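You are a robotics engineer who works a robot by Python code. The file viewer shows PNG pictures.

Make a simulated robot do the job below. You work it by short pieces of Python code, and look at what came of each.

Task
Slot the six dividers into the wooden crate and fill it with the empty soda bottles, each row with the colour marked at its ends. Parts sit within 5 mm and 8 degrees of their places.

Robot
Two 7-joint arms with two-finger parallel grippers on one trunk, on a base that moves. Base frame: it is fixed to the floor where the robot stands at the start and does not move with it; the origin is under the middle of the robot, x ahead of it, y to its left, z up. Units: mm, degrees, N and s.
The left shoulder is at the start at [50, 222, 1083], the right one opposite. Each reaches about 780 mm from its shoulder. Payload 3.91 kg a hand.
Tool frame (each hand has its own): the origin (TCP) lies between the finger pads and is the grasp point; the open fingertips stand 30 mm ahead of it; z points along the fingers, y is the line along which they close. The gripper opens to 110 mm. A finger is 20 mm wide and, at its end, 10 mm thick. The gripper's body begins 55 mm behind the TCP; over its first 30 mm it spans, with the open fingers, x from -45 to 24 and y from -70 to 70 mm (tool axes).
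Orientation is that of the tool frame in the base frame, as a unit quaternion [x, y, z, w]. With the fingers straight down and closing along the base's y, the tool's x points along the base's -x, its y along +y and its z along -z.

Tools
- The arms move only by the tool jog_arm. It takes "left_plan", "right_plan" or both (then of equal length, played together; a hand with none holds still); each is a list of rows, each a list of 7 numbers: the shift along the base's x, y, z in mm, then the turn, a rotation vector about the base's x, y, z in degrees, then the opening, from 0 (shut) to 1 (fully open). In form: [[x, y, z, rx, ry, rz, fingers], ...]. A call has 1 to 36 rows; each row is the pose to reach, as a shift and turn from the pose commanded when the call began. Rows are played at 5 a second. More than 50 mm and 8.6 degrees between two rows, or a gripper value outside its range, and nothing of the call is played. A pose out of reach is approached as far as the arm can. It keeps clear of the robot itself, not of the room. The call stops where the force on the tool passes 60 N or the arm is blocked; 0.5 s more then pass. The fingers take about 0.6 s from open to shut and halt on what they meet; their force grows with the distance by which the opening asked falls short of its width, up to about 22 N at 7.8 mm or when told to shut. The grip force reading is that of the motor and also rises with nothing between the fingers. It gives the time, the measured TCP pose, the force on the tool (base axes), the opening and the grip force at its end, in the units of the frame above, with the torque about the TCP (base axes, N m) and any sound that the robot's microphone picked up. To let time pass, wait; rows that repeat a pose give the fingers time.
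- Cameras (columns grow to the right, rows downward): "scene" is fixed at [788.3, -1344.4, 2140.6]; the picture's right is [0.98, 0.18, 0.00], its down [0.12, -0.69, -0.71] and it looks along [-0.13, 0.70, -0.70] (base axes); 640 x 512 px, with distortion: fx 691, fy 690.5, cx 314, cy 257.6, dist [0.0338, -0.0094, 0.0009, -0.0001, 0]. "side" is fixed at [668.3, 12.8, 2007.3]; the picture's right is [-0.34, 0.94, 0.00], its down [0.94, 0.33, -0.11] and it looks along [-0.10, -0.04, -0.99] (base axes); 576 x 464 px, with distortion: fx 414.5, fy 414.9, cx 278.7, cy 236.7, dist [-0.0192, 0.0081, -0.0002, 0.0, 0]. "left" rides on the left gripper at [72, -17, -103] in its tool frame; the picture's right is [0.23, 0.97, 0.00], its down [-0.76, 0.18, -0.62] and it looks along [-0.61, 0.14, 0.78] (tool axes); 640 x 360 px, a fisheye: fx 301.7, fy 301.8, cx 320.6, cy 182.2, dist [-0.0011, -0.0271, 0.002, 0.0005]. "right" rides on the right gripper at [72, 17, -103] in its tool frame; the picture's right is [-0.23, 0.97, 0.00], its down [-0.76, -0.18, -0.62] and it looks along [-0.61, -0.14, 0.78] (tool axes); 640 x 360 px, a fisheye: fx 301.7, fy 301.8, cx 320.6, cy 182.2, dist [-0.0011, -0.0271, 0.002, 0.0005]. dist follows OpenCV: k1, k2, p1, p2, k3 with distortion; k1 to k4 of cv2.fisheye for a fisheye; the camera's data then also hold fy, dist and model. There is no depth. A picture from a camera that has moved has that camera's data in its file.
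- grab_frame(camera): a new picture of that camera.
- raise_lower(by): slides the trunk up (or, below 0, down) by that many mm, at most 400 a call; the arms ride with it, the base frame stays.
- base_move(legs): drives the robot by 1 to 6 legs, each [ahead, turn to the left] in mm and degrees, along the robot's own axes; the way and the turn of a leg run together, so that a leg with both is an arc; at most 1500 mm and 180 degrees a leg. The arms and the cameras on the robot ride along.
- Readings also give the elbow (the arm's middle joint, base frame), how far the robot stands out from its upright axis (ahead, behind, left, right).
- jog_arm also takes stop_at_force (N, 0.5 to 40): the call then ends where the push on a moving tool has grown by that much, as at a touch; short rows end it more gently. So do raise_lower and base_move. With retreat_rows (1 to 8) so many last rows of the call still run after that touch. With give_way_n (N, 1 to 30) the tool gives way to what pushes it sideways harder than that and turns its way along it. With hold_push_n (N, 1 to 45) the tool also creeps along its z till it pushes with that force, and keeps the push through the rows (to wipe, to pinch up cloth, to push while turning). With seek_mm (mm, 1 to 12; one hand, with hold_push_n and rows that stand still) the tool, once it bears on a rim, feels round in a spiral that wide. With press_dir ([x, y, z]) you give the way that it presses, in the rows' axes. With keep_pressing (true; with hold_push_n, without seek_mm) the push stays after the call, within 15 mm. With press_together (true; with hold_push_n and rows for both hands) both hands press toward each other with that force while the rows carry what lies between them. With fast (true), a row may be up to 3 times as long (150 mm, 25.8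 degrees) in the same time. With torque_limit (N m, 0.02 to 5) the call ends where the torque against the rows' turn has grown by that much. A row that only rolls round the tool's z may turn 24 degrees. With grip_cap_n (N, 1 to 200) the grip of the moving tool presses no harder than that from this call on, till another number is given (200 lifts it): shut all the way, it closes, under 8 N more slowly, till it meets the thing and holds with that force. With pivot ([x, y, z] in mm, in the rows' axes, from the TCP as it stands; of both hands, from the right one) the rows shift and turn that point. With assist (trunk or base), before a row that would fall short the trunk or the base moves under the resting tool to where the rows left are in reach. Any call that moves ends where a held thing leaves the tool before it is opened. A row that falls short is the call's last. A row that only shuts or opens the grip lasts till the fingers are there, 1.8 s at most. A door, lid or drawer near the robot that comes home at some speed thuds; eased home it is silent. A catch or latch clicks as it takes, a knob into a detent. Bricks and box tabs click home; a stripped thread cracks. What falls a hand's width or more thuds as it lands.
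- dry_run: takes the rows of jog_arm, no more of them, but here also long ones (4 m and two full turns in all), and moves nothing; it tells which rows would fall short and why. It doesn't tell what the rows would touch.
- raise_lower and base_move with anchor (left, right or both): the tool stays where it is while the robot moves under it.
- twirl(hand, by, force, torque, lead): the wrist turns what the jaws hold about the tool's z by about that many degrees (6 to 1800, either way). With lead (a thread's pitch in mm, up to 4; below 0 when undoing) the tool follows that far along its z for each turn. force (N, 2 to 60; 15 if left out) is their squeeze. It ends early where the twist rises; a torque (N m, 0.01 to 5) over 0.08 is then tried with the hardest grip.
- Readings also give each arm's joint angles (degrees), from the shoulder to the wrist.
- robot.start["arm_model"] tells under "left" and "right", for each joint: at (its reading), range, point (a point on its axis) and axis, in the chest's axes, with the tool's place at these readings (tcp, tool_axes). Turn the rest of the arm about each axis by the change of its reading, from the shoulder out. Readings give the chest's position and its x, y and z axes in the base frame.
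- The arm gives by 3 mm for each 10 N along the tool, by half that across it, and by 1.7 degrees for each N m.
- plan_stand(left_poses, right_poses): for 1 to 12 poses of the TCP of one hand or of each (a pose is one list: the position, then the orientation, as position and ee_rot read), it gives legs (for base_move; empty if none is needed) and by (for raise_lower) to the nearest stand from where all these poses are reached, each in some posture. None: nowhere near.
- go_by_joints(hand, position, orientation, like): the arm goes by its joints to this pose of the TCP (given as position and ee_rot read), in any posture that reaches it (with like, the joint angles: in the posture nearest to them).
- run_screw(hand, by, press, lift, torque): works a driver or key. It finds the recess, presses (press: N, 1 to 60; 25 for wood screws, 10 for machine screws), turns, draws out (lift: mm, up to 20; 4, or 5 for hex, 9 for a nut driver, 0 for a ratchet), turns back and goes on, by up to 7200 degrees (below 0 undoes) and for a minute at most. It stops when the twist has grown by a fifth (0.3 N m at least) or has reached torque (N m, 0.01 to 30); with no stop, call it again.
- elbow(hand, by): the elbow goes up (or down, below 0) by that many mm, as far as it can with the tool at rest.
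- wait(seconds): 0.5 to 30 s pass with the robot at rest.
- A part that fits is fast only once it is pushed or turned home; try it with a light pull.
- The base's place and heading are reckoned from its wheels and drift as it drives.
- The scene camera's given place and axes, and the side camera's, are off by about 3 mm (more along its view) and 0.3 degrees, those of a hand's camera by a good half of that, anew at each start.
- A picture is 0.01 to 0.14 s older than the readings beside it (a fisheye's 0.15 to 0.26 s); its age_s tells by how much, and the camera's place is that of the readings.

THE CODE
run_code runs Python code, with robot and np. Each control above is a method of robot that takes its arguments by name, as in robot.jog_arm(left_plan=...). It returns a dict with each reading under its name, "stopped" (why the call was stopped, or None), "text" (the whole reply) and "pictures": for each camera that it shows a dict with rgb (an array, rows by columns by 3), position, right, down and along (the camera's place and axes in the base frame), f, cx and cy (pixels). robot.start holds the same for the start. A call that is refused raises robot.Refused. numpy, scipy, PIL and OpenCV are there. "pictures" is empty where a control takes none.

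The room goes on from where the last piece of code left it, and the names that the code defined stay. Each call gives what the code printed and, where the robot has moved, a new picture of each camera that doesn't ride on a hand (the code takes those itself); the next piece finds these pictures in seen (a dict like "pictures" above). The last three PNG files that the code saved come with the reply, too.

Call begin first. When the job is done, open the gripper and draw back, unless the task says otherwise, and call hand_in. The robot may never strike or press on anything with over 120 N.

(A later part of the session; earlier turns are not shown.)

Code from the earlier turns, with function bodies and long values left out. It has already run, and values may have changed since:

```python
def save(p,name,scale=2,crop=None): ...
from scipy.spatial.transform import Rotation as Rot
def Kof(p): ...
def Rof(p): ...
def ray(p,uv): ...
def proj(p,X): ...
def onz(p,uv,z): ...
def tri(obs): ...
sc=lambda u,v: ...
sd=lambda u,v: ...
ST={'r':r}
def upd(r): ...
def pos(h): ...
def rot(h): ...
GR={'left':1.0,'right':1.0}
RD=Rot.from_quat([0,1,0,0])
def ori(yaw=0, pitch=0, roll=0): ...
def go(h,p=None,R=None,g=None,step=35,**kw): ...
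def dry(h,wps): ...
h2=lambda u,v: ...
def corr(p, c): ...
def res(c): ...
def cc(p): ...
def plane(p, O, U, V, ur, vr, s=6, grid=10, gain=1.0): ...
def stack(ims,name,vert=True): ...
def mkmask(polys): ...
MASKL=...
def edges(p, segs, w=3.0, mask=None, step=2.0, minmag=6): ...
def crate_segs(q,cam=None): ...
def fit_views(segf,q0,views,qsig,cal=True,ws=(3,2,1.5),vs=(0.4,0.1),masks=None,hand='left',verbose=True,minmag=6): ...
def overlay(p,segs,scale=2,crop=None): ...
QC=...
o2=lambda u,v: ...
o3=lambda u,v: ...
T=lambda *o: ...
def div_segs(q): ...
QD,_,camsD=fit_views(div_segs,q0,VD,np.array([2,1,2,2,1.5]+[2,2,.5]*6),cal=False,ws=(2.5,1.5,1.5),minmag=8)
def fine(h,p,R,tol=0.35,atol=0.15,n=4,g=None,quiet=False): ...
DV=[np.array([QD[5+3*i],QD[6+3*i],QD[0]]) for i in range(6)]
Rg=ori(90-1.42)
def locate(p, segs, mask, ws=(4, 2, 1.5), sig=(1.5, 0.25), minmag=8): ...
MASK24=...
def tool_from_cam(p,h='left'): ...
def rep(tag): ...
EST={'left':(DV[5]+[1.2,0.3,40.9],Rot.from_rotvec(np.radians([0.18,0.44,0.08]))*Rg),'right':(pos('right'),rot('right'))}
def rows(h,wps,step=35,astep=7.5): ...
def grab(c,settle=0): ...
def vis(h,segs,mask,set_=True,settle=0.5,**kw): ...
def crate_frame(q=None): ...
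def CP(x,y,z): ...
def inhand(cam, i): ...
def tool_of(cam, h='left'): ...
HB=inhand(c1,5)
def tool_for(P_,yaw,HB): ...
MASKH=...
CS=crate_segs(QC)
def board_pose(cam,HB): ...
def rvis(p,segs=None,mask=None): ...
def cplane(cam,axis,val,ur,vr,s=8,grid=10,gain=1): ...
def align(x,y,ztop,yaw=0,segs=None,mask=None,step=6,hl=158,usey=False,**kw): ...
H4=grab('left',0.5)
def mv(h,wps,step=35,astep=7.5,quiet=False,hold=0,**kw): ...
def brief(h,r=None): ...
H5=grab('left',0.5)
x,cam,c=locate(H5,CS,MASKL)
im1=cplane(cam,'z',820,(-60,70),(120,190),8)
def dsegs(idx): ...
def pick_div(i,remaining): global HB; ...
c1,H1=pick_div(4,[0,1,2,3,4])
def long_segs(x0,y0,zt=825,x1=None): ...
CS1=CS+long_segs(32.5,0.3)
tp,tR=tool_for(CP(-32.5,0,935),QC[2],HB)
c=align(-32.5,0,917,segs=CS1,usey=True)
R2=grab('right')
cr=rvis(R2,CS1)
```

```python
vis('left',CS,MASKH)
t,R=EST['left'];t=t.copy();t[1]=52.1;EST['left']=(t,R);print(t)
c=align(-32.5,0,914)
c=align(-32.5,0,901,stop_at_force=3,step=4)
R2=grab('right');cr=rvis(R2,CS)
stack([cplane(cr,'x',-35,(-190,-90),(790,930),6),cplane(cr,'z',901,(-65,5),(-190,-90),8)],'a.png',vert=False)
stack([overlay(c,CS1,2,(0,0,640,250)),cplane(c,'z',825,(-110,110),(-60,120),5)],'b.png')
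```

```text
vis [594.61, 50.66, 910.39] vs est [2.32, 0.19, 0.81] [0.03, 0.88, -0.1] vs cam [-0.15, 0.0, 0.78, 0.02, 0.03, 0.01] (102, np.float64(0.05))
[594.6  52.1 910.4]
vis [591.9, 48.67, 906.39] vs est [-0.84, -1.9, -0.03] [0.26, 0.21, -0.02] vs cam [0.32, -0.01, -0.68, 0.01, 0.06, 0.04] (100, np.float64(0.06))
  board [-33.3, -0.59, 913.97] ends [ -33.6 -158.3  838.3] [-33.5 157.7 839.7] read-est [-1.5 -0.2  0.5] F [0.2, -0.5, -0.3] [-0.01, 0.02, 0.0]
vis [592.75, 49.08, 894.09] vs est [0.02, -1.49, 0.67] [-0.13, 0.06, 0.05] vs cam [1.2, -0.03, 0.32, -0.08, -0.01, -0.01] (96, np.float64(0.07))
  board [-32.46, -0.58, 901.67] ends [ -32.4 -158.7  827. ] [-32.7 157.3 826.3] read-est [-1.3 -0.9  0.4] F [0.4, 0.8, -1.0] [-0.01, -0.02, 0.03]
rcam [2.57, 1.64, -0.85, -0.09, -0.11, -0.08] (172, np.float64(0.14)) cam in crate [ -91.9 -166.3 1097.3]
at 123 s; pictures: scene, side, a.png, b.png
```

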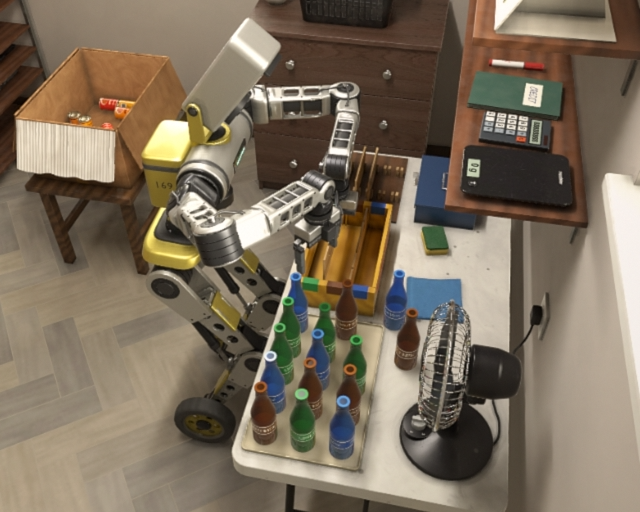

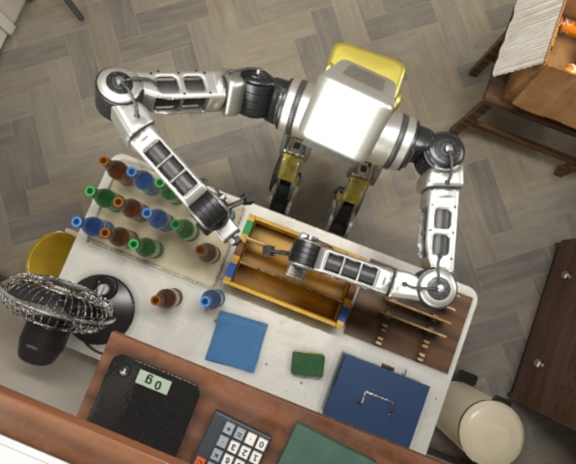

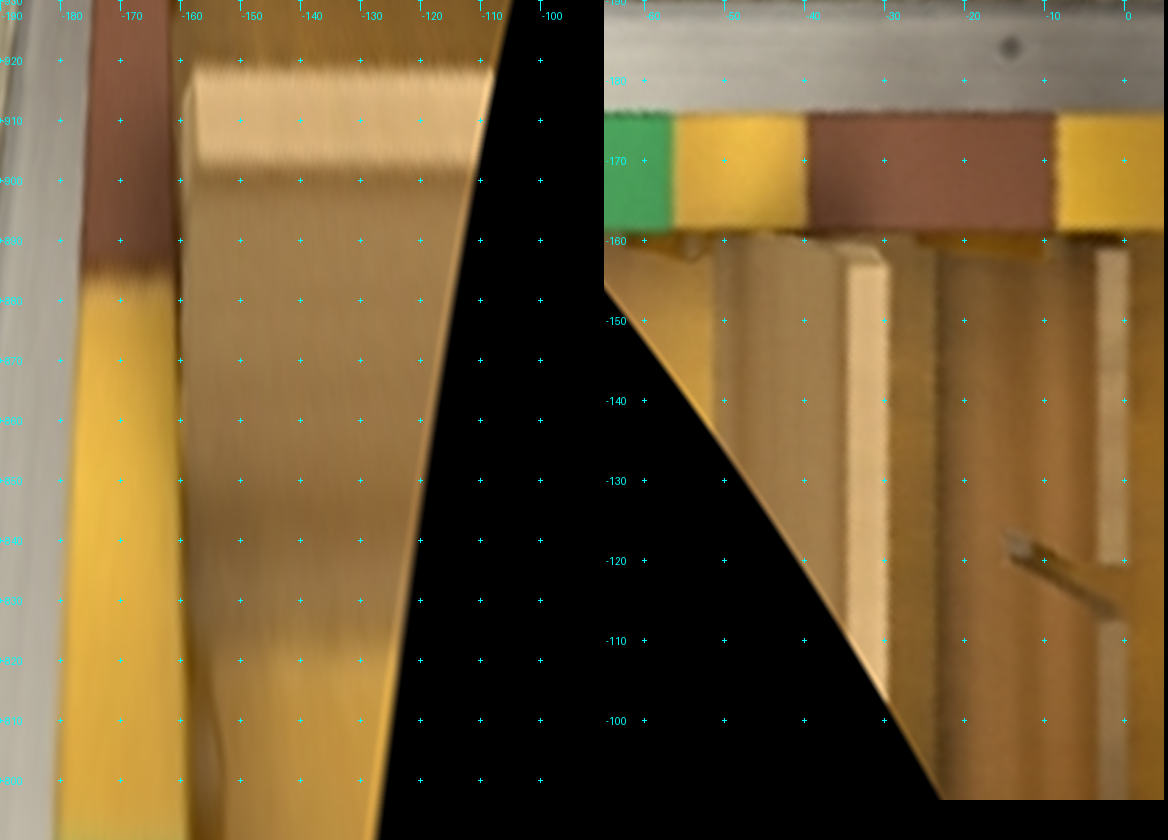

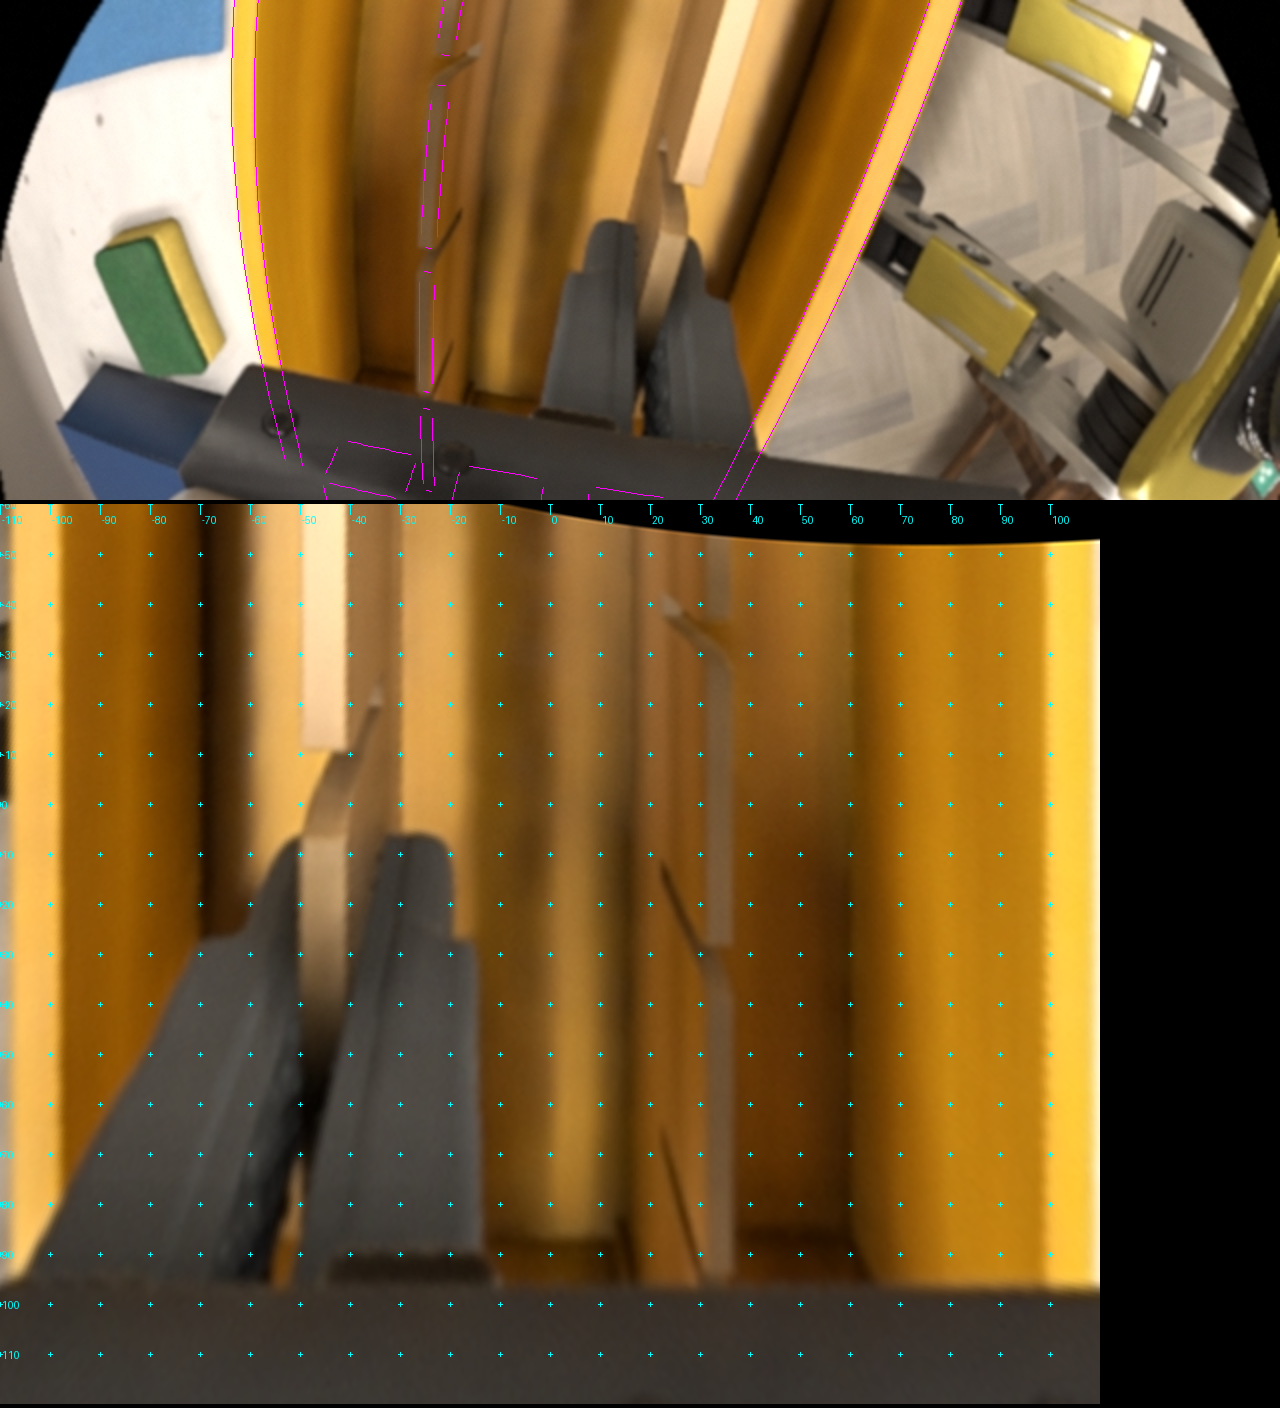

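```python
def descend_to(x,y,zs,steps,F=3.5,yaw=0,**kw):
    for z,s in zip(zs,steps):
        c=align(x,y,z,yaw=yaw,step=s,stop_at_force=F,**kw)
        if ST.get('stopped'): return False
    return True
_align=align
def align(x,y,ztop,yaw=0,segs=None,mask=None,step=6,hl=158,usey=False,**kw):
    tp,tR=tool_for(CP(x,y,ztop),QC[2]+yaw,HB)
    r=go('left',tp,tR,step=step,quiet=True,**kw);ST['stopped']=r['stopped']
    old=EST['left'][0].copy()
    cam=vis('left',segs or CS,MASKH if mask is None else mask)
    t,R=EST['left'];t=t.copy()
    if not usey: t[1]=0.6*old[1]+0.2*t[1]+0.2*pos('left')[1]
    EST['left']=(t,R);o,Rz=crate_frame()
    Pb=Rz.inv().apply(t+R.apply(HB[0])-o);Rb=Rz.inv()*R*HB[1]
    print('  board',Pb.round(2).tolist(),'ends',(Pb+Rb.apply([0,-hl,-80])).round(1),(Pb+Rb.apply([0,hl,-80])).round(1),'read-est',(pos('left')-t).round(1),'F',ST['r']['left_contact_force'],ST['r']['left_ft_torque'])
    return cam
ok=descend_to(-32.5,0,[886,858,833],[2,4,4])
if ok:
    tp,tR=tool_for(CP(-32.5,0,815),QC[2],HB)
    r=go('left',tp,tR,step=1.5,stop_at_force=6)
R2=grab('right',0.5);cr=rvis(R2,CS);brief('left')
stack([cplane(cr,'x',-35,(-190,-90),(740,880),6),cplane(cr,'z',825,(-65,45),(-190,-90),8)],'a.png',vert=False)
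```

```text
vis [592.83, 50.83, 877.67] vs est [0.09, 0.26, -0.75] [-0.15, -0.45, -0.02] vs cam [0.09, -0.0, 0.16, -0.1, 0.1, -0.03] (95, np.float64(0.09))
  board [-32.47, 0.24, 885.24] ends [ -31.9 -158.   805.6] [-31.8 158.  804.9] read-est [-0.6  0.6 -1.1] F [0.4, 0.8, -1.4] [0.0, 0.02, -0.01]
vis [593.36, 51.12, 851.7] vs est [0.62, 0.55, 1.28] [0.04, -0.09, -0.16] vs cam [1.05, -0.02, 1.09, -0.07, 0.08, -0.04] (85, np.float64(0.1))
  board [-31.89, -0.06, 859.28] ends [ -32.2 -158.   779.2] [-31.3 158.  779.4] read-est [-1.1 -0.8  0.2] F [0.1, 0.4, -0.4] [-0.01, 0.01, 0.0]
vis [592.76, 51.2, 824.63] vs est [0.02, 0.63, -0.79] [-0.11, 0.23, -0.07] vs cam [0.9, -0.02, 1.29, -0.11, 0.11, -0.05] (69, np.float64(0.21))
  board [-32.45, 0.03, 832.21] ends [ -33.  -158.1  752.5] [-32.6 157.9 751.9] read-est [-0.7 -0.6  0.3] F [3.0, 0.1, -0.1] [0.02, -0.1, -0.01]
left t 132.3 pos [592.2  50.  820.3] est [592.8  50.6 820.3] ypr [88.5 -0.3  0. ] F [0.6, -0.2, 0.8] T [0.01, -0.01, 0.02] gap 4.6 22.0 elb [ 571.  333. 1059.] chz 1093.9 STOP stopped in row 7 (left hand): the force on the tool changed by as much as was asked; the commanded pose now li
rcam [2.58, 1.6, -0.8, -0.11, -0.11, -0.07] (190, np.float64(0.15)) cam in crate [ -91.9 -166.3 1097.4]
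left t 132.8 pos [592.2  50.  820.3] est [592.8  50.6 820.3] ypr [88.5 -0.3  0. ] F [0.2, -0.3, -0.1] T [0.0, -0.03, 0.02] gap 4.6 22.3 elb [ 571.  333. 1059.] chz 1094.0
at 133 s; pictures: scene, side, a.png
```

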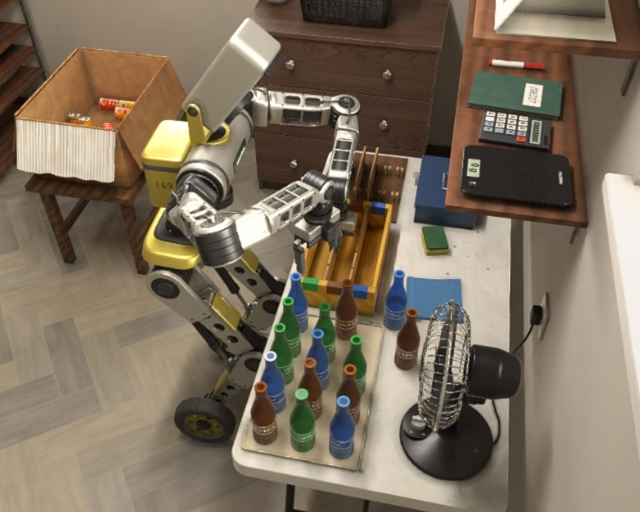

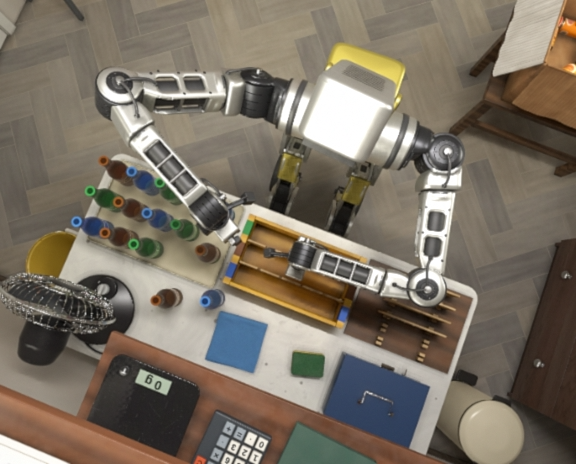

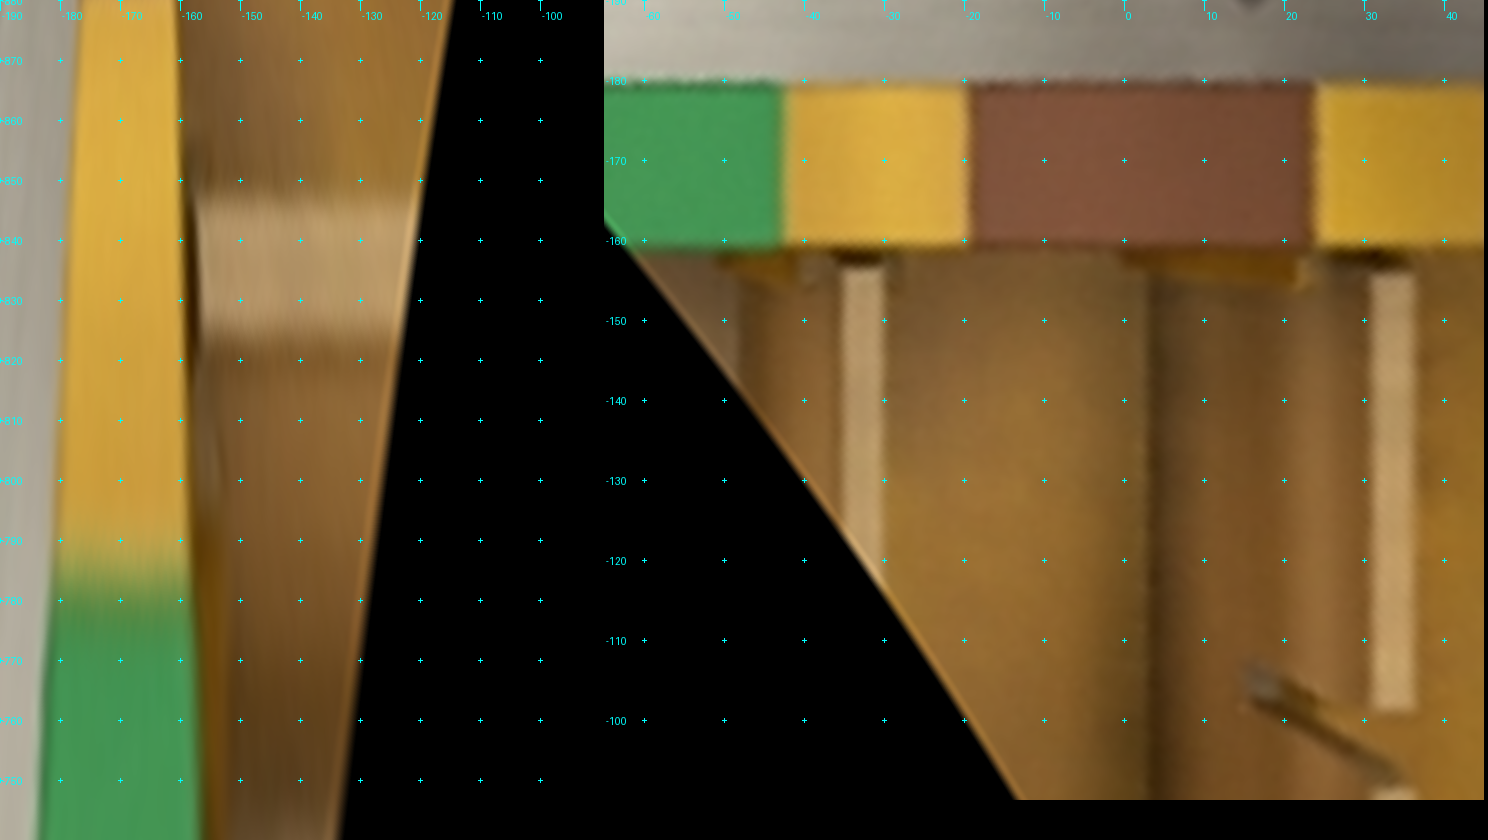

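```python
go('left',None,None,0.22,hold=3,quiet=True)
go('left',EST['left'][0]+[0,0,110],None,step=20,quiet=True)
mv('right',[((580,-165,1050),ori(-30)),((580,-380,1060),ori(-30))],step=35)
go('left',(630,170,930),ori(90),1.0,quiet=True);N1=grab('left',0.5)
go('left',(630,100,960),ori(5),1.0,quiet=True);N2=grab('left',0.5)
go('left',(630,-10,960),ori(0),1.0,quiet=True);N3=grab('left',0.5)
go('left',(620,50,960),ori(180),1.0);N4=grab('left',0.5)
def long_model(q):
    S=crate_segs(list(q[:3])+list(QC[3:]))
    o=np.array([q[0],q[1],0]);Rz=Rot.from_euler('z',q[2],degrees=True)
    th,hl,sw=QD[1],QD[2],QD[4]
    for k in range(2):
        x0,x1,y0,z0,z1=q[3+5*k:8+5*k]
        T=lambda x,y:o+Rz.apply([x0+(x1-x0)*(y+160)/320+x,y+y0,z0+(z1-z0)*(y+160)/320])
        b=[-97.5,-32.5,32.5,97.5];parts=[(-hl,b[0]-sw)]+[(b[k]+sw,b[k+1]-sw) for k in range(3)]+[(b[3]+sw,hl)]
        for a,b_ in parts:
            for s in(-1,1): S.append((T(s*th/2,a+5),T(s*th/2,b_-5)))
            S.append((T(-1.2,a),T(1.2,a)));S.append((T(-1.2,b_),T(1.2,b_)))
    return S
QL,_,camsN=fit_views(long_model,list(QC[:3])+[-32.5,-32.5,0,825,825,33.3,33.3,0.3,825,825],[N1,N2,N3,N4],np.array([1,1,.3]+[1.5,1.5,1.5,2,2]*2),cal=False,ws=(2,1.5,1.5),vs=(0.7,0.07),minmag=6)
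stack([overlay(camsN[i],long_model(QL),2,(0,0,640,240)) for i in (1,2,3)],'a.png')
```

```text
right t 137.9 pos [ 580.5 -381.7 1056.7] est [ 580. -380. 1060.] ypr [-30.   -0.   -0.1] F [0.1, -0.3, -0.1] T [-0.03, 0.02, -0.03] gap 110.1 0.0 elb [ 330. -475. 1138.] chz 1093.2 
left t 149.8 pos [618.3  50.7 959.2] est [620.  50. 960.] ypr [-179.5   -0.     0.1] F [0.6, 0.0, 0.1] T [0.0, 0.01, 0.0] gap 109.3 0.0 elb [ 562.  334. 1154.] chz 1091.6 
n [455, 773, 837, 811] cost 328.0
q [625.4, 50.33, -1.44, -32.76, -32.91, -0.51, 826.74, 826.46, 33.04, 33.04, -0.06, 826.79, 826.77]
cal [-0.56, 0.69, 0.34, -0.13, -0.09, 0.02]
[[ 0.14 -0.03  0.31  0.08  0.02 -0.05]
 [ 1.36 -0.18 -0.72  0.05 -0.1   0.05]
 [-0.17 -0.2   0.45 -0.   -0.09  0.04]
 [ 0.99 -0.6  -0.78  0.03  0.03 -0.03]]
at 150 s; pictures: scene, side, a.png
```

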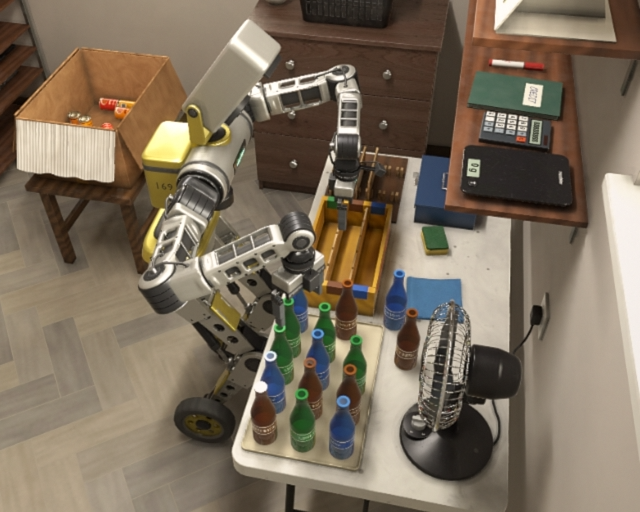

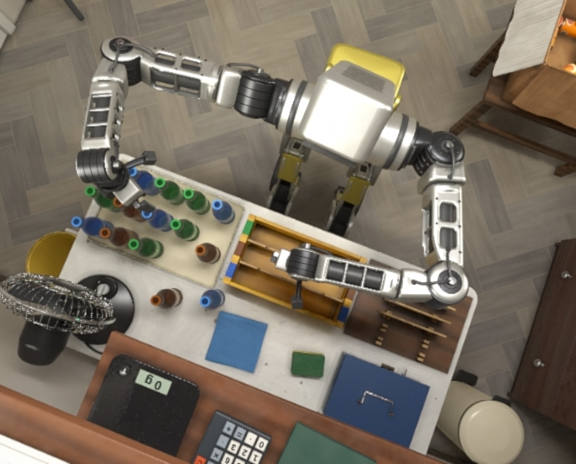

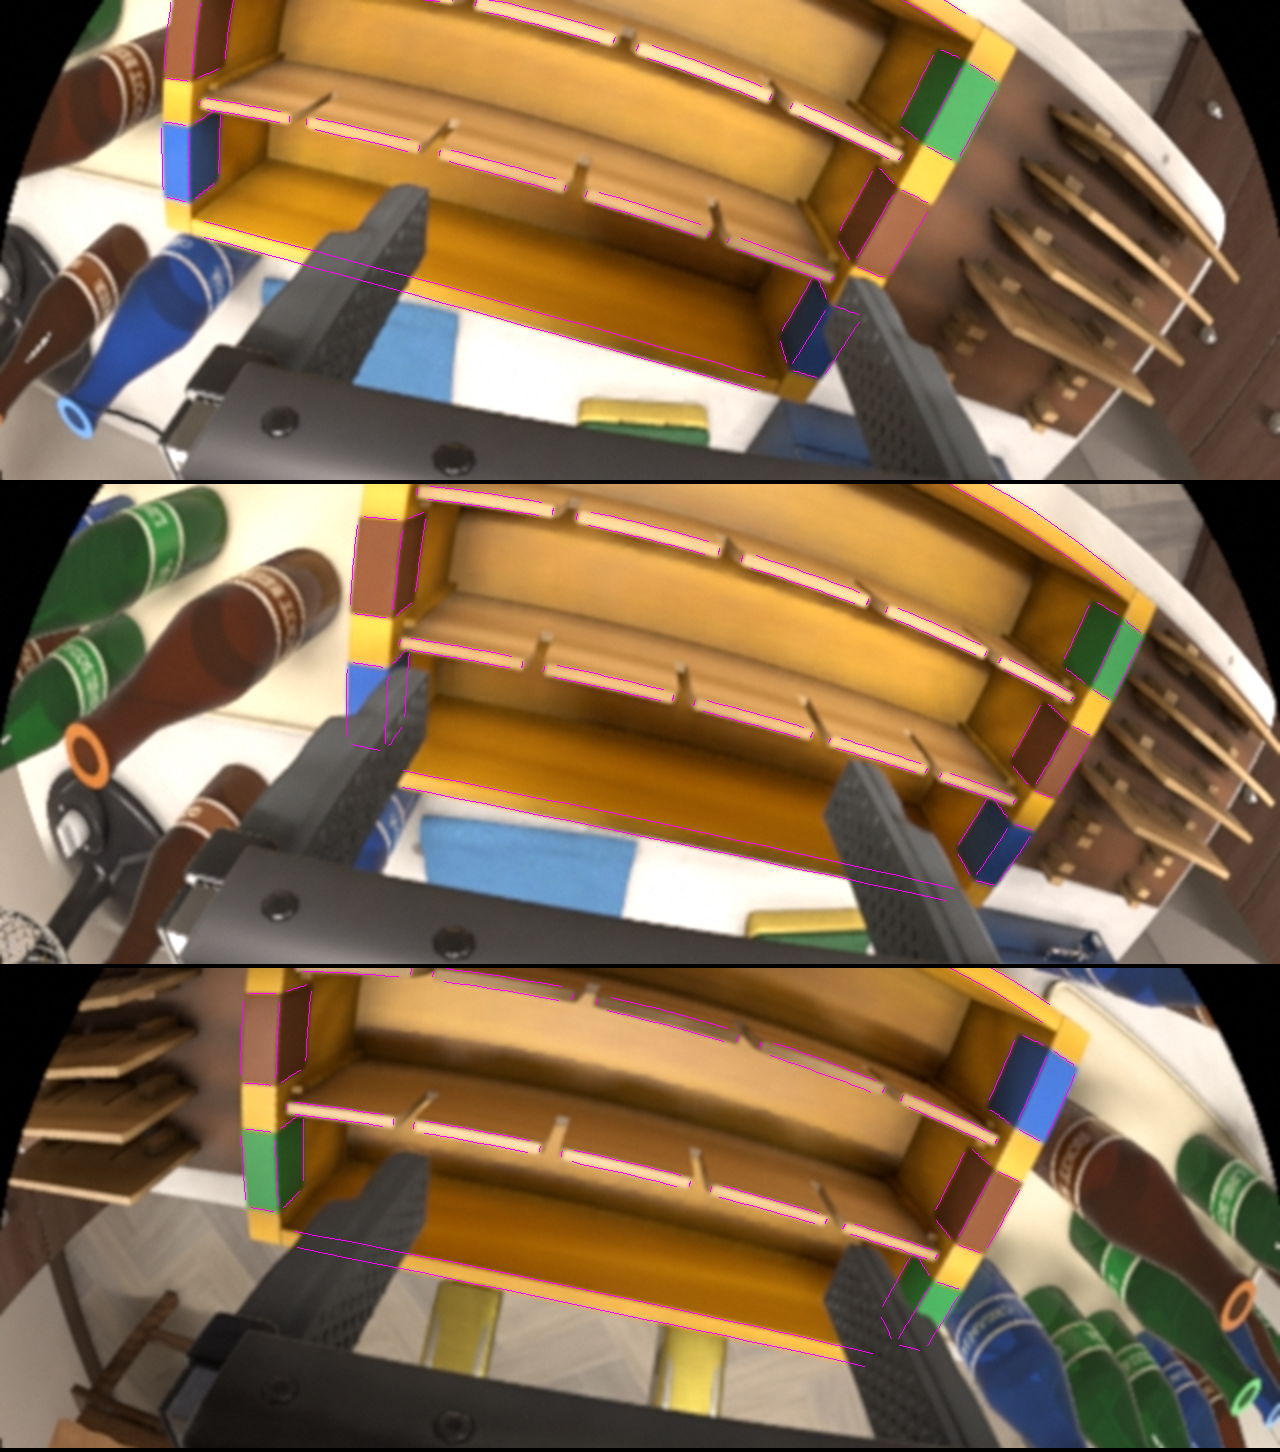

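```python
QC[:3]=[625.3,50.3,-1.43];QL[:3]=QC[:3]
CS=crate_segs(QC);CS2=long_model(QL)
dry('left',[((640,300,950),Rg),(DV[0]+[0,0,100],Rg),(DV[0]+[0,0,-8],Rg)])
go('left',(640,300,950),Rg,0.22,quiet=True)
c1,H1=pick_div(3,[0,1,2,3])
def tool_for(P_,yaw,HB):
    Rb=Rot.from_euler('z',yaw,degrees=True);R=Rb*HB[1].inv();return np.array(P_)-R.apply(HB[0]),R
def salign(y,ztop,x=0.1,step=6,**kw):
    tp,tR=tool_for(CP(x,y,ztop),QC[2]-90,HB)
    r=go('left',tp,tR,step=step,quiet=True,**kw);ST['stopped']=r['stopped']
    cam=vis('left',CS2,MASKH,sig=(1.2,0.08))
    t,R=EST['left'];o,Rz=crate_frame()
    Pb=Rz.inv().apply(t+R.apply(HB[0])-o);Rb=Rz.inv()*R*HB[1]
    print('  board',Pb.round(2).tolist(),'ends',(Pb+Rb.apply([0,-94,-80])).round(1),(Pb+Rb.apply([0,94,-80])).round(1),'read-est',(pos('left')-t).round(1),'F',ST['r']['left_contact_force'],ST['r']['left_ft_torque'])
    return cam
def carry_short(y):
    tp,tR=tool_for(CP(0.1,y,940),QC[2]-90,HB)
    mv('left',[(np.array([630,250,945]),ori(45)),(tp+[0,0,10],tR)],step=25,astep=6)
    go('left',tp,tR,step=10,quiet=True)
    vis('left',CS2,MASKH,sig=(1.2,0.08))
    salign(y,928);return salign(y,917)
c=carry_short(-97.8)
stack([overlay(c1,dsegs([0,1,2,3]),3,(120,0,560,200)),overlay(H1,[],3,(120,0,560,200))],'b.png')
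stack([overlay(c,CS2,2,(0,0,640,250))],'a.png')
```

```text
every row is in reach
vis [653.79, 419.87, 863.59] vs est [-1.04, 0.42, -1.33] [0.37, -0.24, 0.24] vs cam [-0.91, -0.69, -0.82, -0.03, -0.23, -0.01] (260, np.float64(0.1))
vis [654.18, 418.08, 817.69] vs est [-0.65, -1.36, 0.76] [-0.19, -0.3, -0.18] vs cam [-0.04, -0.58, 0.23, -0.09, -0.23, -0.01] (208, np.float64(0.17))
left t 160.7 pos [653.1 418.  817.7] est [654.2 418.1 817.7] ypr [88.4  0.3  0.3] F [0.9, -0.2, -0.3] T [0.02, -0.05, 0.02] gap 4.3 22.0 elb [ 400.  532. 1078.] chz 1097.5 
vis [655.01, 418.08, 818.61] vs est [0.83, -0.01, 0.92] [-0.03, 0.17, -0.03] vs cam [0.64, -0.62, 1.05, -0.06, -0.36, 0.1] (206, np.float64(0.15))
in hand [-1.3  0.2 -6.3] [-0.14, -0.22, -0.22]
left t 164.1 pos [655.3 419.9 926.8] est [654.2 418.1 927.7] ypr [88.4  0.2  0.3] F [-0.2, -0.1, 0.0] T [-0.01, -0.02, -0.01] gap 4.3 21.7 elb [ 391.  538. 1102.] chz 1097.5 
left t 169.1 pos [622.4 -46.  942.9] est [621.6 -47.7 943.7] ypr [-1.4  0.1  0.3] F [0.0, 0.0, -1.3] T [0.01, 0.01, 0.01] gap 4.3 22.2 elb [ 576.  238. 1123.] chz 1093.8 
vis [621.92, -44.94, 932.86] vs est [0.33, 2.71, -0.82] [0.28, -0.1, 0.12] vs cam [-0.52, -0.13, -0.72, -0.04, -0.1, 0.01] (789, np.float64(0.14))
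vis [622.0, -48.67, 921.54] vs est [0.41, -1.02, -0.15] [0.27, -0.11, 0.17] vs cam [0.84, 0.16, -0.48, -0.03, -0.07, -0.11] (806, np.float64(0.16))
  board [0.52, -98.83, 927.86] ends [-93.3 -98.7 847.7] [ 94.7 -98.2 848. ] read-est [-0.4 -0.9  0.2] F [-0.2, 0.0, -1.0] [0.01, 0.0, -0.01]
vis [621.38, -47.09, 910.6] vs est [-0.21, 0.56, -0.08] [-0.23, -0.13, -0.35] vs cam [0.28, 0.04, -0.56, -0.06, -0.04, -0.02] (787, np.float64(0.18))
  board [-0.14, -97.22, 916.92] ends [-93.9 -97.  836.7] [ 94.  -98.1 837.1] read-est [-0.3 -1.3  0. ] F [0.0, -0.5, -0.9] [-0.06, 0.0, 0.0]
at 173 s; pictures: scene, side, b.png, a.png
```

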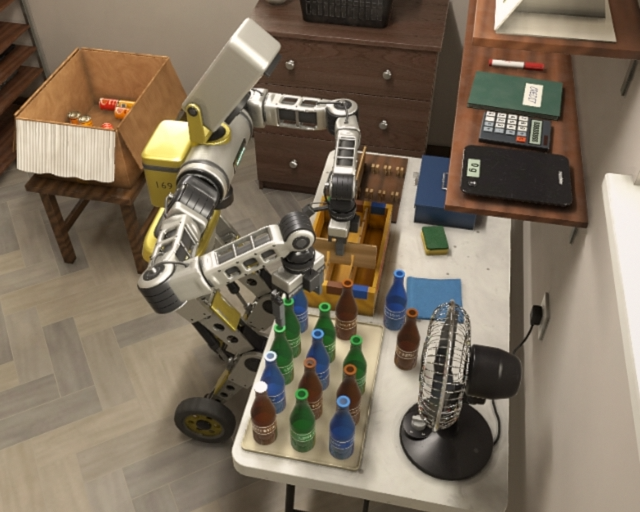

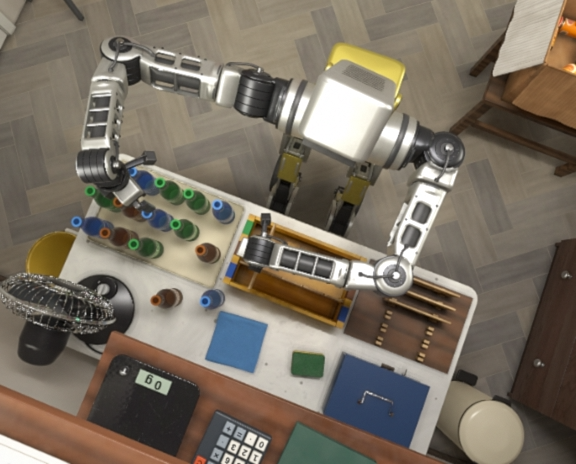

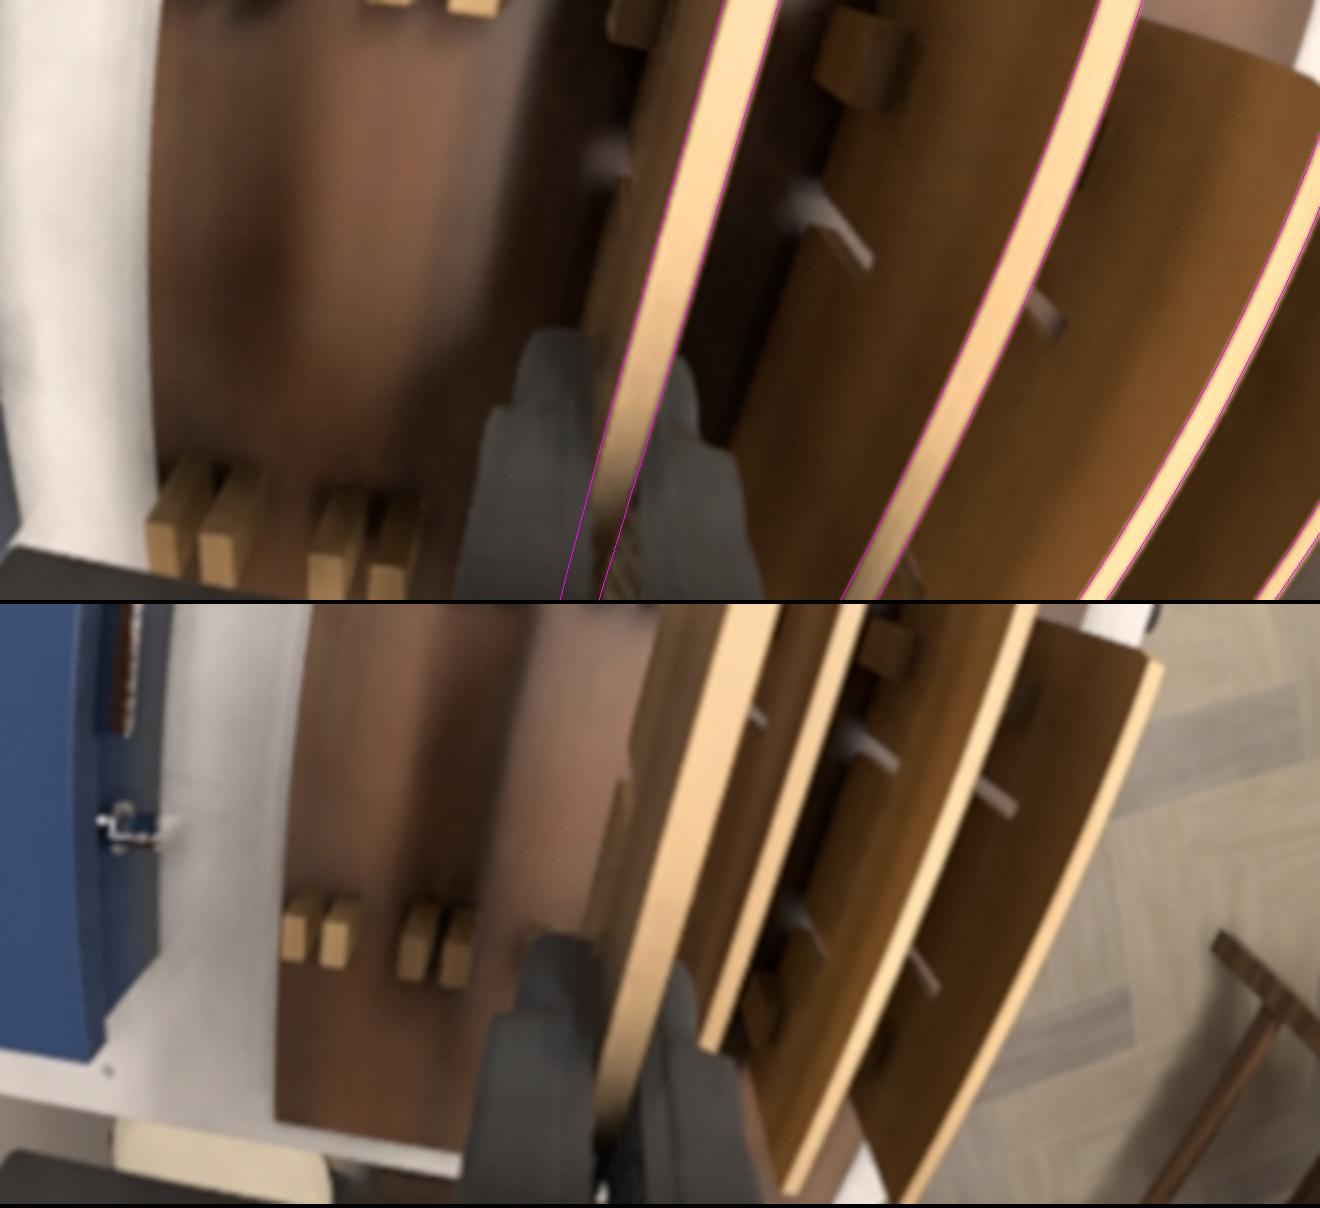

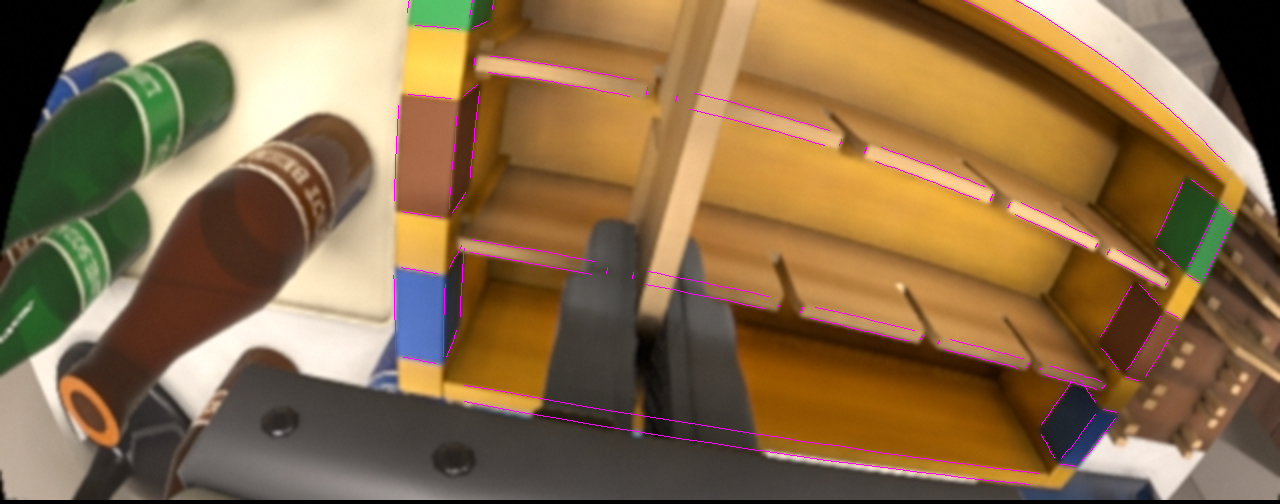

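```python
def insert_short(y,zs=(900,872,856,835),steps=(2.5,4,2,4)):
    for z,s in zip(zs,steps):
        c=salign(y,z,step=s,stop_at_force=5)
        if ST['stopped']: return False,c
    tp,tR=tool_for(CP(0.1,y,817),QC[2]-90,HB)
    r=go('left',tp,tR,step=1.5,stop_at_force=8)
    c=vis('left',CS2,MASKH,sig=(1.2,0.08),set_=False)
    print('board',board_pose(c,HB)[0])
    return True,c
ok,c=insert_short(-97.8)
stack([overlay(c,CS2,2,(0,0,640,250))],'a.png')
```

```text
vis [621.0, -47.52, 894.19] vs est [-0.59, 0.13, 0.5] [0.0, 0.27, -0.04] vs cam [-0.08, 1.26, -0.47, -0.09, -0.02, 0.06] (769, np.float64(0.18))
  board [-0.47, -97.68, 900.5] ends [-94.8 -97.6 820.9] [ 93.2 -97.8 820.1] read-est [ 0.  -1.8  0.5] F [0.1, 0.2, -0.2] [0.03, -0.02, -0.02]
vis [621.9, -48.07, 865.66] vs est [0.31, -0.42, -0.03] [-0.06, 0.29, -0.04] vs cam [-0.6, -0.47, 0.29, -0.09, 0.03, -0.01] (736, np.float64(0.21))
  board [0.45, -98.21, 871.97] ends [-94.  -98.2 792.4] [ 94.  -98.4 791.5] read-est [-1.2 -1.2 -0.3] F [-0.8, -0.1, -1.1] [0.02, 0.0, 0.01]
vis [621.33, -47.69, 849.56] vs est [-0.26, -0.04, -0.12] [-0.03, -0.24, -0.03] vs cam [0.37, -0.44, 0.36, -0.16, -0.01, -0.06] (687, np.float64(0.25))
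  board [-0.18, -97.84, 855.88] ends [-93.9 -97.8 775.5] [ 94.1 -97.9 776.3] read-est [-0.2 -2.3 -0.8] F [-0.2, -0.1, -0.6] [-0.02, 0.02, -0.03]
vis [621.24, -47.82, 828.36] vs est [-0.35, -0.17, -0.32] [0.03, -0.13, -0.03] vs cam [0.33, 0.44, 0.06, -0.13, 0.01, -0.01] (554, np.float64(0.27))
  board [-0.26, -97.98, 834.68] ends [-94.1 -97.9 754.5] [ 93.9 -98.  754.9] read-est [-0.5 -1.1 -0.2] F [-0.8, -0.2, -0.4] [-0.01, 0.01, 0.01]
left t 184.6 pos [622.6 -47.8 819.7] est [621.4 -47.7 819.7] ypr [-1.5  0.2 -0.1] F [-0.2, -0.3, 0.8] T [-0.01, -0.02, 0.01] gap 4.3 22.2 elb [ 576.  232. 1059.] chz 1093.7 STOP stopped in row 11 (left hand): the force on the tool changed by as much as was asked; the commanded pose now l
vis [622.17, -47.98, 819.4] vs est [0.76, -0.24, -0.28] [0.04, 0.02, 0.23] vs cam [0.29, 0.8, 0.54, -0.06, -0.0, 0.02] (465, np.float64(0.3))
board [  0.7 -98.1 825.7]
at 185 s; pictures: scene, side, a.png
```

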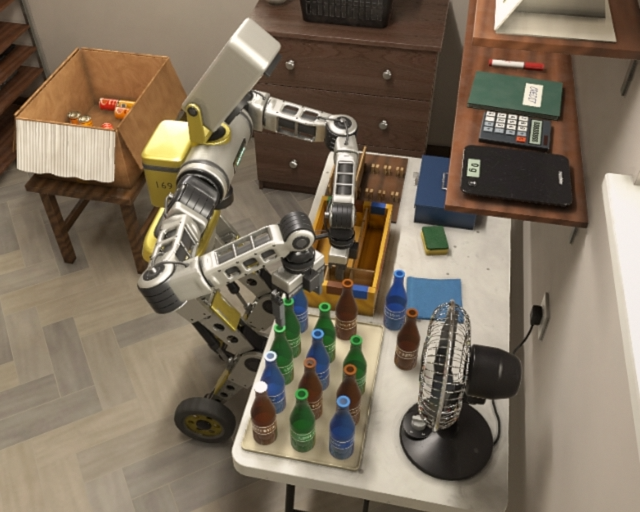

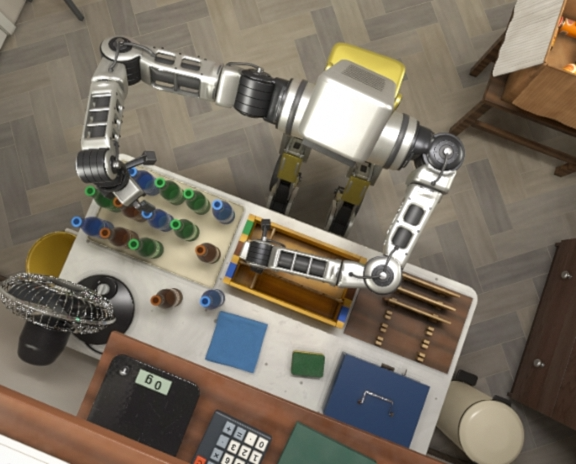

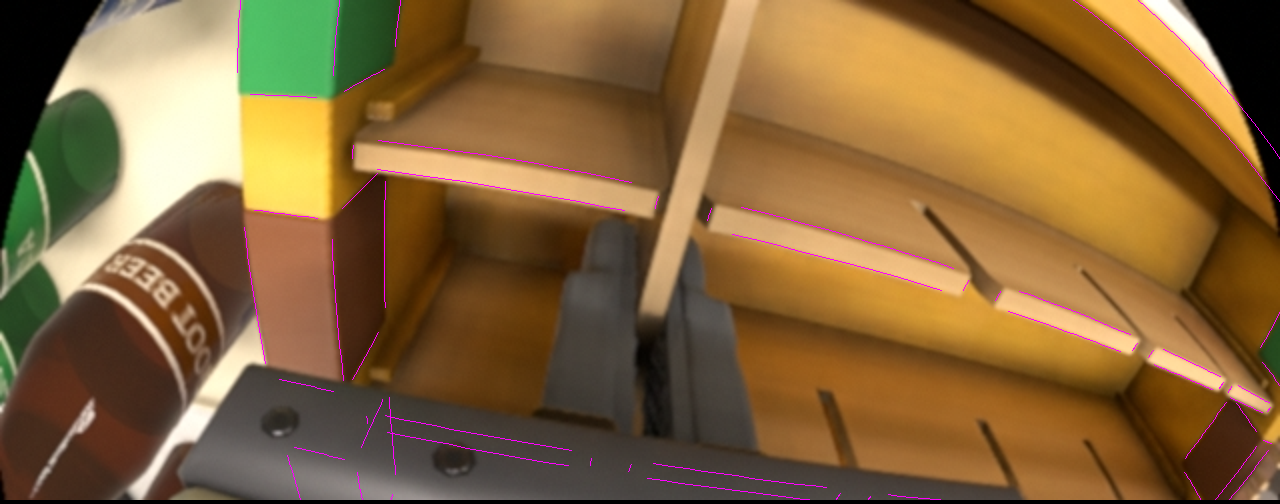

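```python
def release_div():
    go('left',None,None,0.22,hold=3,quiet=True)
    go('left',EST['left'][0]+[0,0,110],None,step=20,quiet=True)
    go('left',(630,280,945),Rg,quiet=True)
release_div()
c1,H1=pick_div(2,[0,1,2])
c=carry_short(-32.8)
ok,c2=insert_short(-32.8)
stack([overlay(c,CS2,2,(0,0,640,250)),overlay(c2,CS2,2,(0,0,640,250))],'a.png')
```

```text
vis [615.74, 418.82, 864.98] vs est [0.95, -1.59, 0.06] [-0.22, 0.02, 0.06] vs cam [-0.6, -1.17, -0.6, -0.11, -0.05, -0.03] (182, np.float64(0.15))
vis [615.31, 420.51, 815.81] vs est [0.52, 0.1, -1.12] [0.11, 0.11, 0.11] vs cam [0.35, -0.88, -0.31, -0.0, -0.13, 0.04] (147, np.float64(0.19))
left t 198.6 pos [614.2 421.8 816.7] est [615.3 420.5 815.8] ypr [88.7 -0.2  0.2] F [-0.4, 0.6, 0.2] T [0.0, 0.0, -0.01] gap 4.3 21.4 elb [ 368.  547. 1080.] chz 1097.8 
vis [614.72, 420.42, 815.11] vs est [-0.59, -0.09, -0.7] [0.02, 0.22, -0.03] vs cam [-0.24, -0.98, -1.01, 0.01, 0.08, 0.02] (137, np.float64(0.2))
in hand [-0.  -0.  -9.8] [0.34, 0.13, 0.12]
left t 202.1 pos [613.  422.1 927.4] est [615.3 420.5 925.8] ypr [88.7 -0.1  0.2] F [0.8, -0.3, 0.0] T [0.02, 0.0, 0.03] gap 4.3 22.3 elb [ 358.  550. 1099.] chz 1097.8 
left t 206.7 pos [622.8  17.3 941.9] est [624.6  17.6 940.2] ypr [-1.3 -0.3  0.5] F [0.7, -0.1, -0.8] T [0.02, -0.01, 0.01] gap 4.3 22.3 elb [ 579.  300. 1110.] chz 1103.1 
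vis [622.65, 18.54, 931.55] vs est [-1.94, 0.97, 1.37] [-0.03, -0.33, -0.06] vs cam [-1.32, 0.91, 0.61, -0.15, -0.29, -0.11] (845, np.float64(0.24))
vis [625.78, 19.05, 917.54] vs est [1.19, 1.48, -0.65] [-0.11, 0.12, -0.06] vs cam [-0.84, 1.42, -0.21, -0.09, -0.21, -0.07] (872, np.float64(0.24))
  board [1.27, -31.27, 927.35] ends [-92.9 -31.3 847.5] [ 95.1 -31.5 847.2] read-est [ 0.8 -1.9  0.6] F [0.1, 0.0, -1.0] [0.01, 0.04, 0.01]
vis [624.2, 16.56, 907.23] vs est [-0.39, -1.02, 0.04] [-0.13, 0.15, -0.05] vs cam [0.38, 0.26, -0.94, -0.2, -0.18, -0.07] (831, np.float64(0.26))
  board [-0.24, -33.8, 917.04] ends [-94.4 -33.9 837.3] [ 93.6 -34.1 836.8] read-est [ 0.1 -0.7 -0.4] F [0.1, 0.5, -1.4] [0.01, 0.0, -0.03]
vis [624.55, 17.97, 889.58] vs est [-0.04, 0.4, -0.61] [-0.14, 0.16, -0.03] vs cam [-0.16, 1.32, -1.17, -0.19, -0.1, -0.11] (835, np.float64(0.27))
  board [0.08, -32.38, 899.39] ends [-94.1 -32.5 819.6] [ 93.9 -32.6 819.1] read-est [ 0.3 -1.1  0.1] F [0.0, 0.1, -0.7] [0.03, 0.01, -0.01]
vis [625.24, 17.19, 863.17] vs est [0.65, -0.39, 0.99] [0.16, -0.14, 0.27] vs cam [-0.52, 0.78, -0.5, -0.21, -0.22, -0.11] (843, np.float64(0.3))
  board [0.74, -33.2, 872.99] ends [-93.1 -33.4 792.8] [ 94.9 -32.5 793.2] read-est [ 1.  -2.4 -0.7] F [-0.1, 0.6, -1.0] [0.03, -0.03, 0.01]
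vis [624.1, 17.14, 845.03] vs est [-0.49, -0.43, -1.16] [0.37, -0.32, -0.18] vs cam [-0.3, 0.58, -0.17, 0.01, -0.22, -0.16] (715, np.float64(0.36))
  board [-0.43, -33.31, 854.84] ends [-94.  -32.5 774.3] [ 94.  -33.1 775.4] read-est [ 0.8 -0.8 -0.3] F [1.4, 0.8, -0.2] [-0.01, -0.09, 0.05]
vis [624.46, 17.66, 825.82] vs est [-0.13, 0.08, 0.63] [-0.15, 0.45, 0.34] vs cam [0.2, -0.16, -0.09, 0.03, 0.12, 0.12] (589, np.float64(0.28))
  board [0.05, -32.69, 835.63] ends [-94.6 -33.5 756.4] [ 93.4 -32.4 754.9] read-est [-0.6 -0.3 -0.2] F [-0.3, 0.3, -1.5] [0.04, 0.0, 0.01]
left t 222.0 pos [624.2  17.3 817.8] est [624.5  17.6 817.8] ypr [-1.  -0.1  0.2] F [-0.8, 0.5, 0.5] T [0.0, -0.04, 0.01] gap 4.3 22.6 elb [ 570.  298. 1046.] chz 1103.0 STOP stopped in row 10 (left hand): the force on the tool changed by as much as was asked; the commanded pose now l
vis [624.03, 17.33, 817.64] vs est [-0.49, -0.3, -0.18] [-0.04, -0.08, 0.16] vs cam [-0.32, 0.28, -0.44, 0.04, 0.14, -0.03] (580, np.float64(0.27))
board [ -0.4 -33.  827.5]
at 223 s; pictures: scene, side, a.png
```

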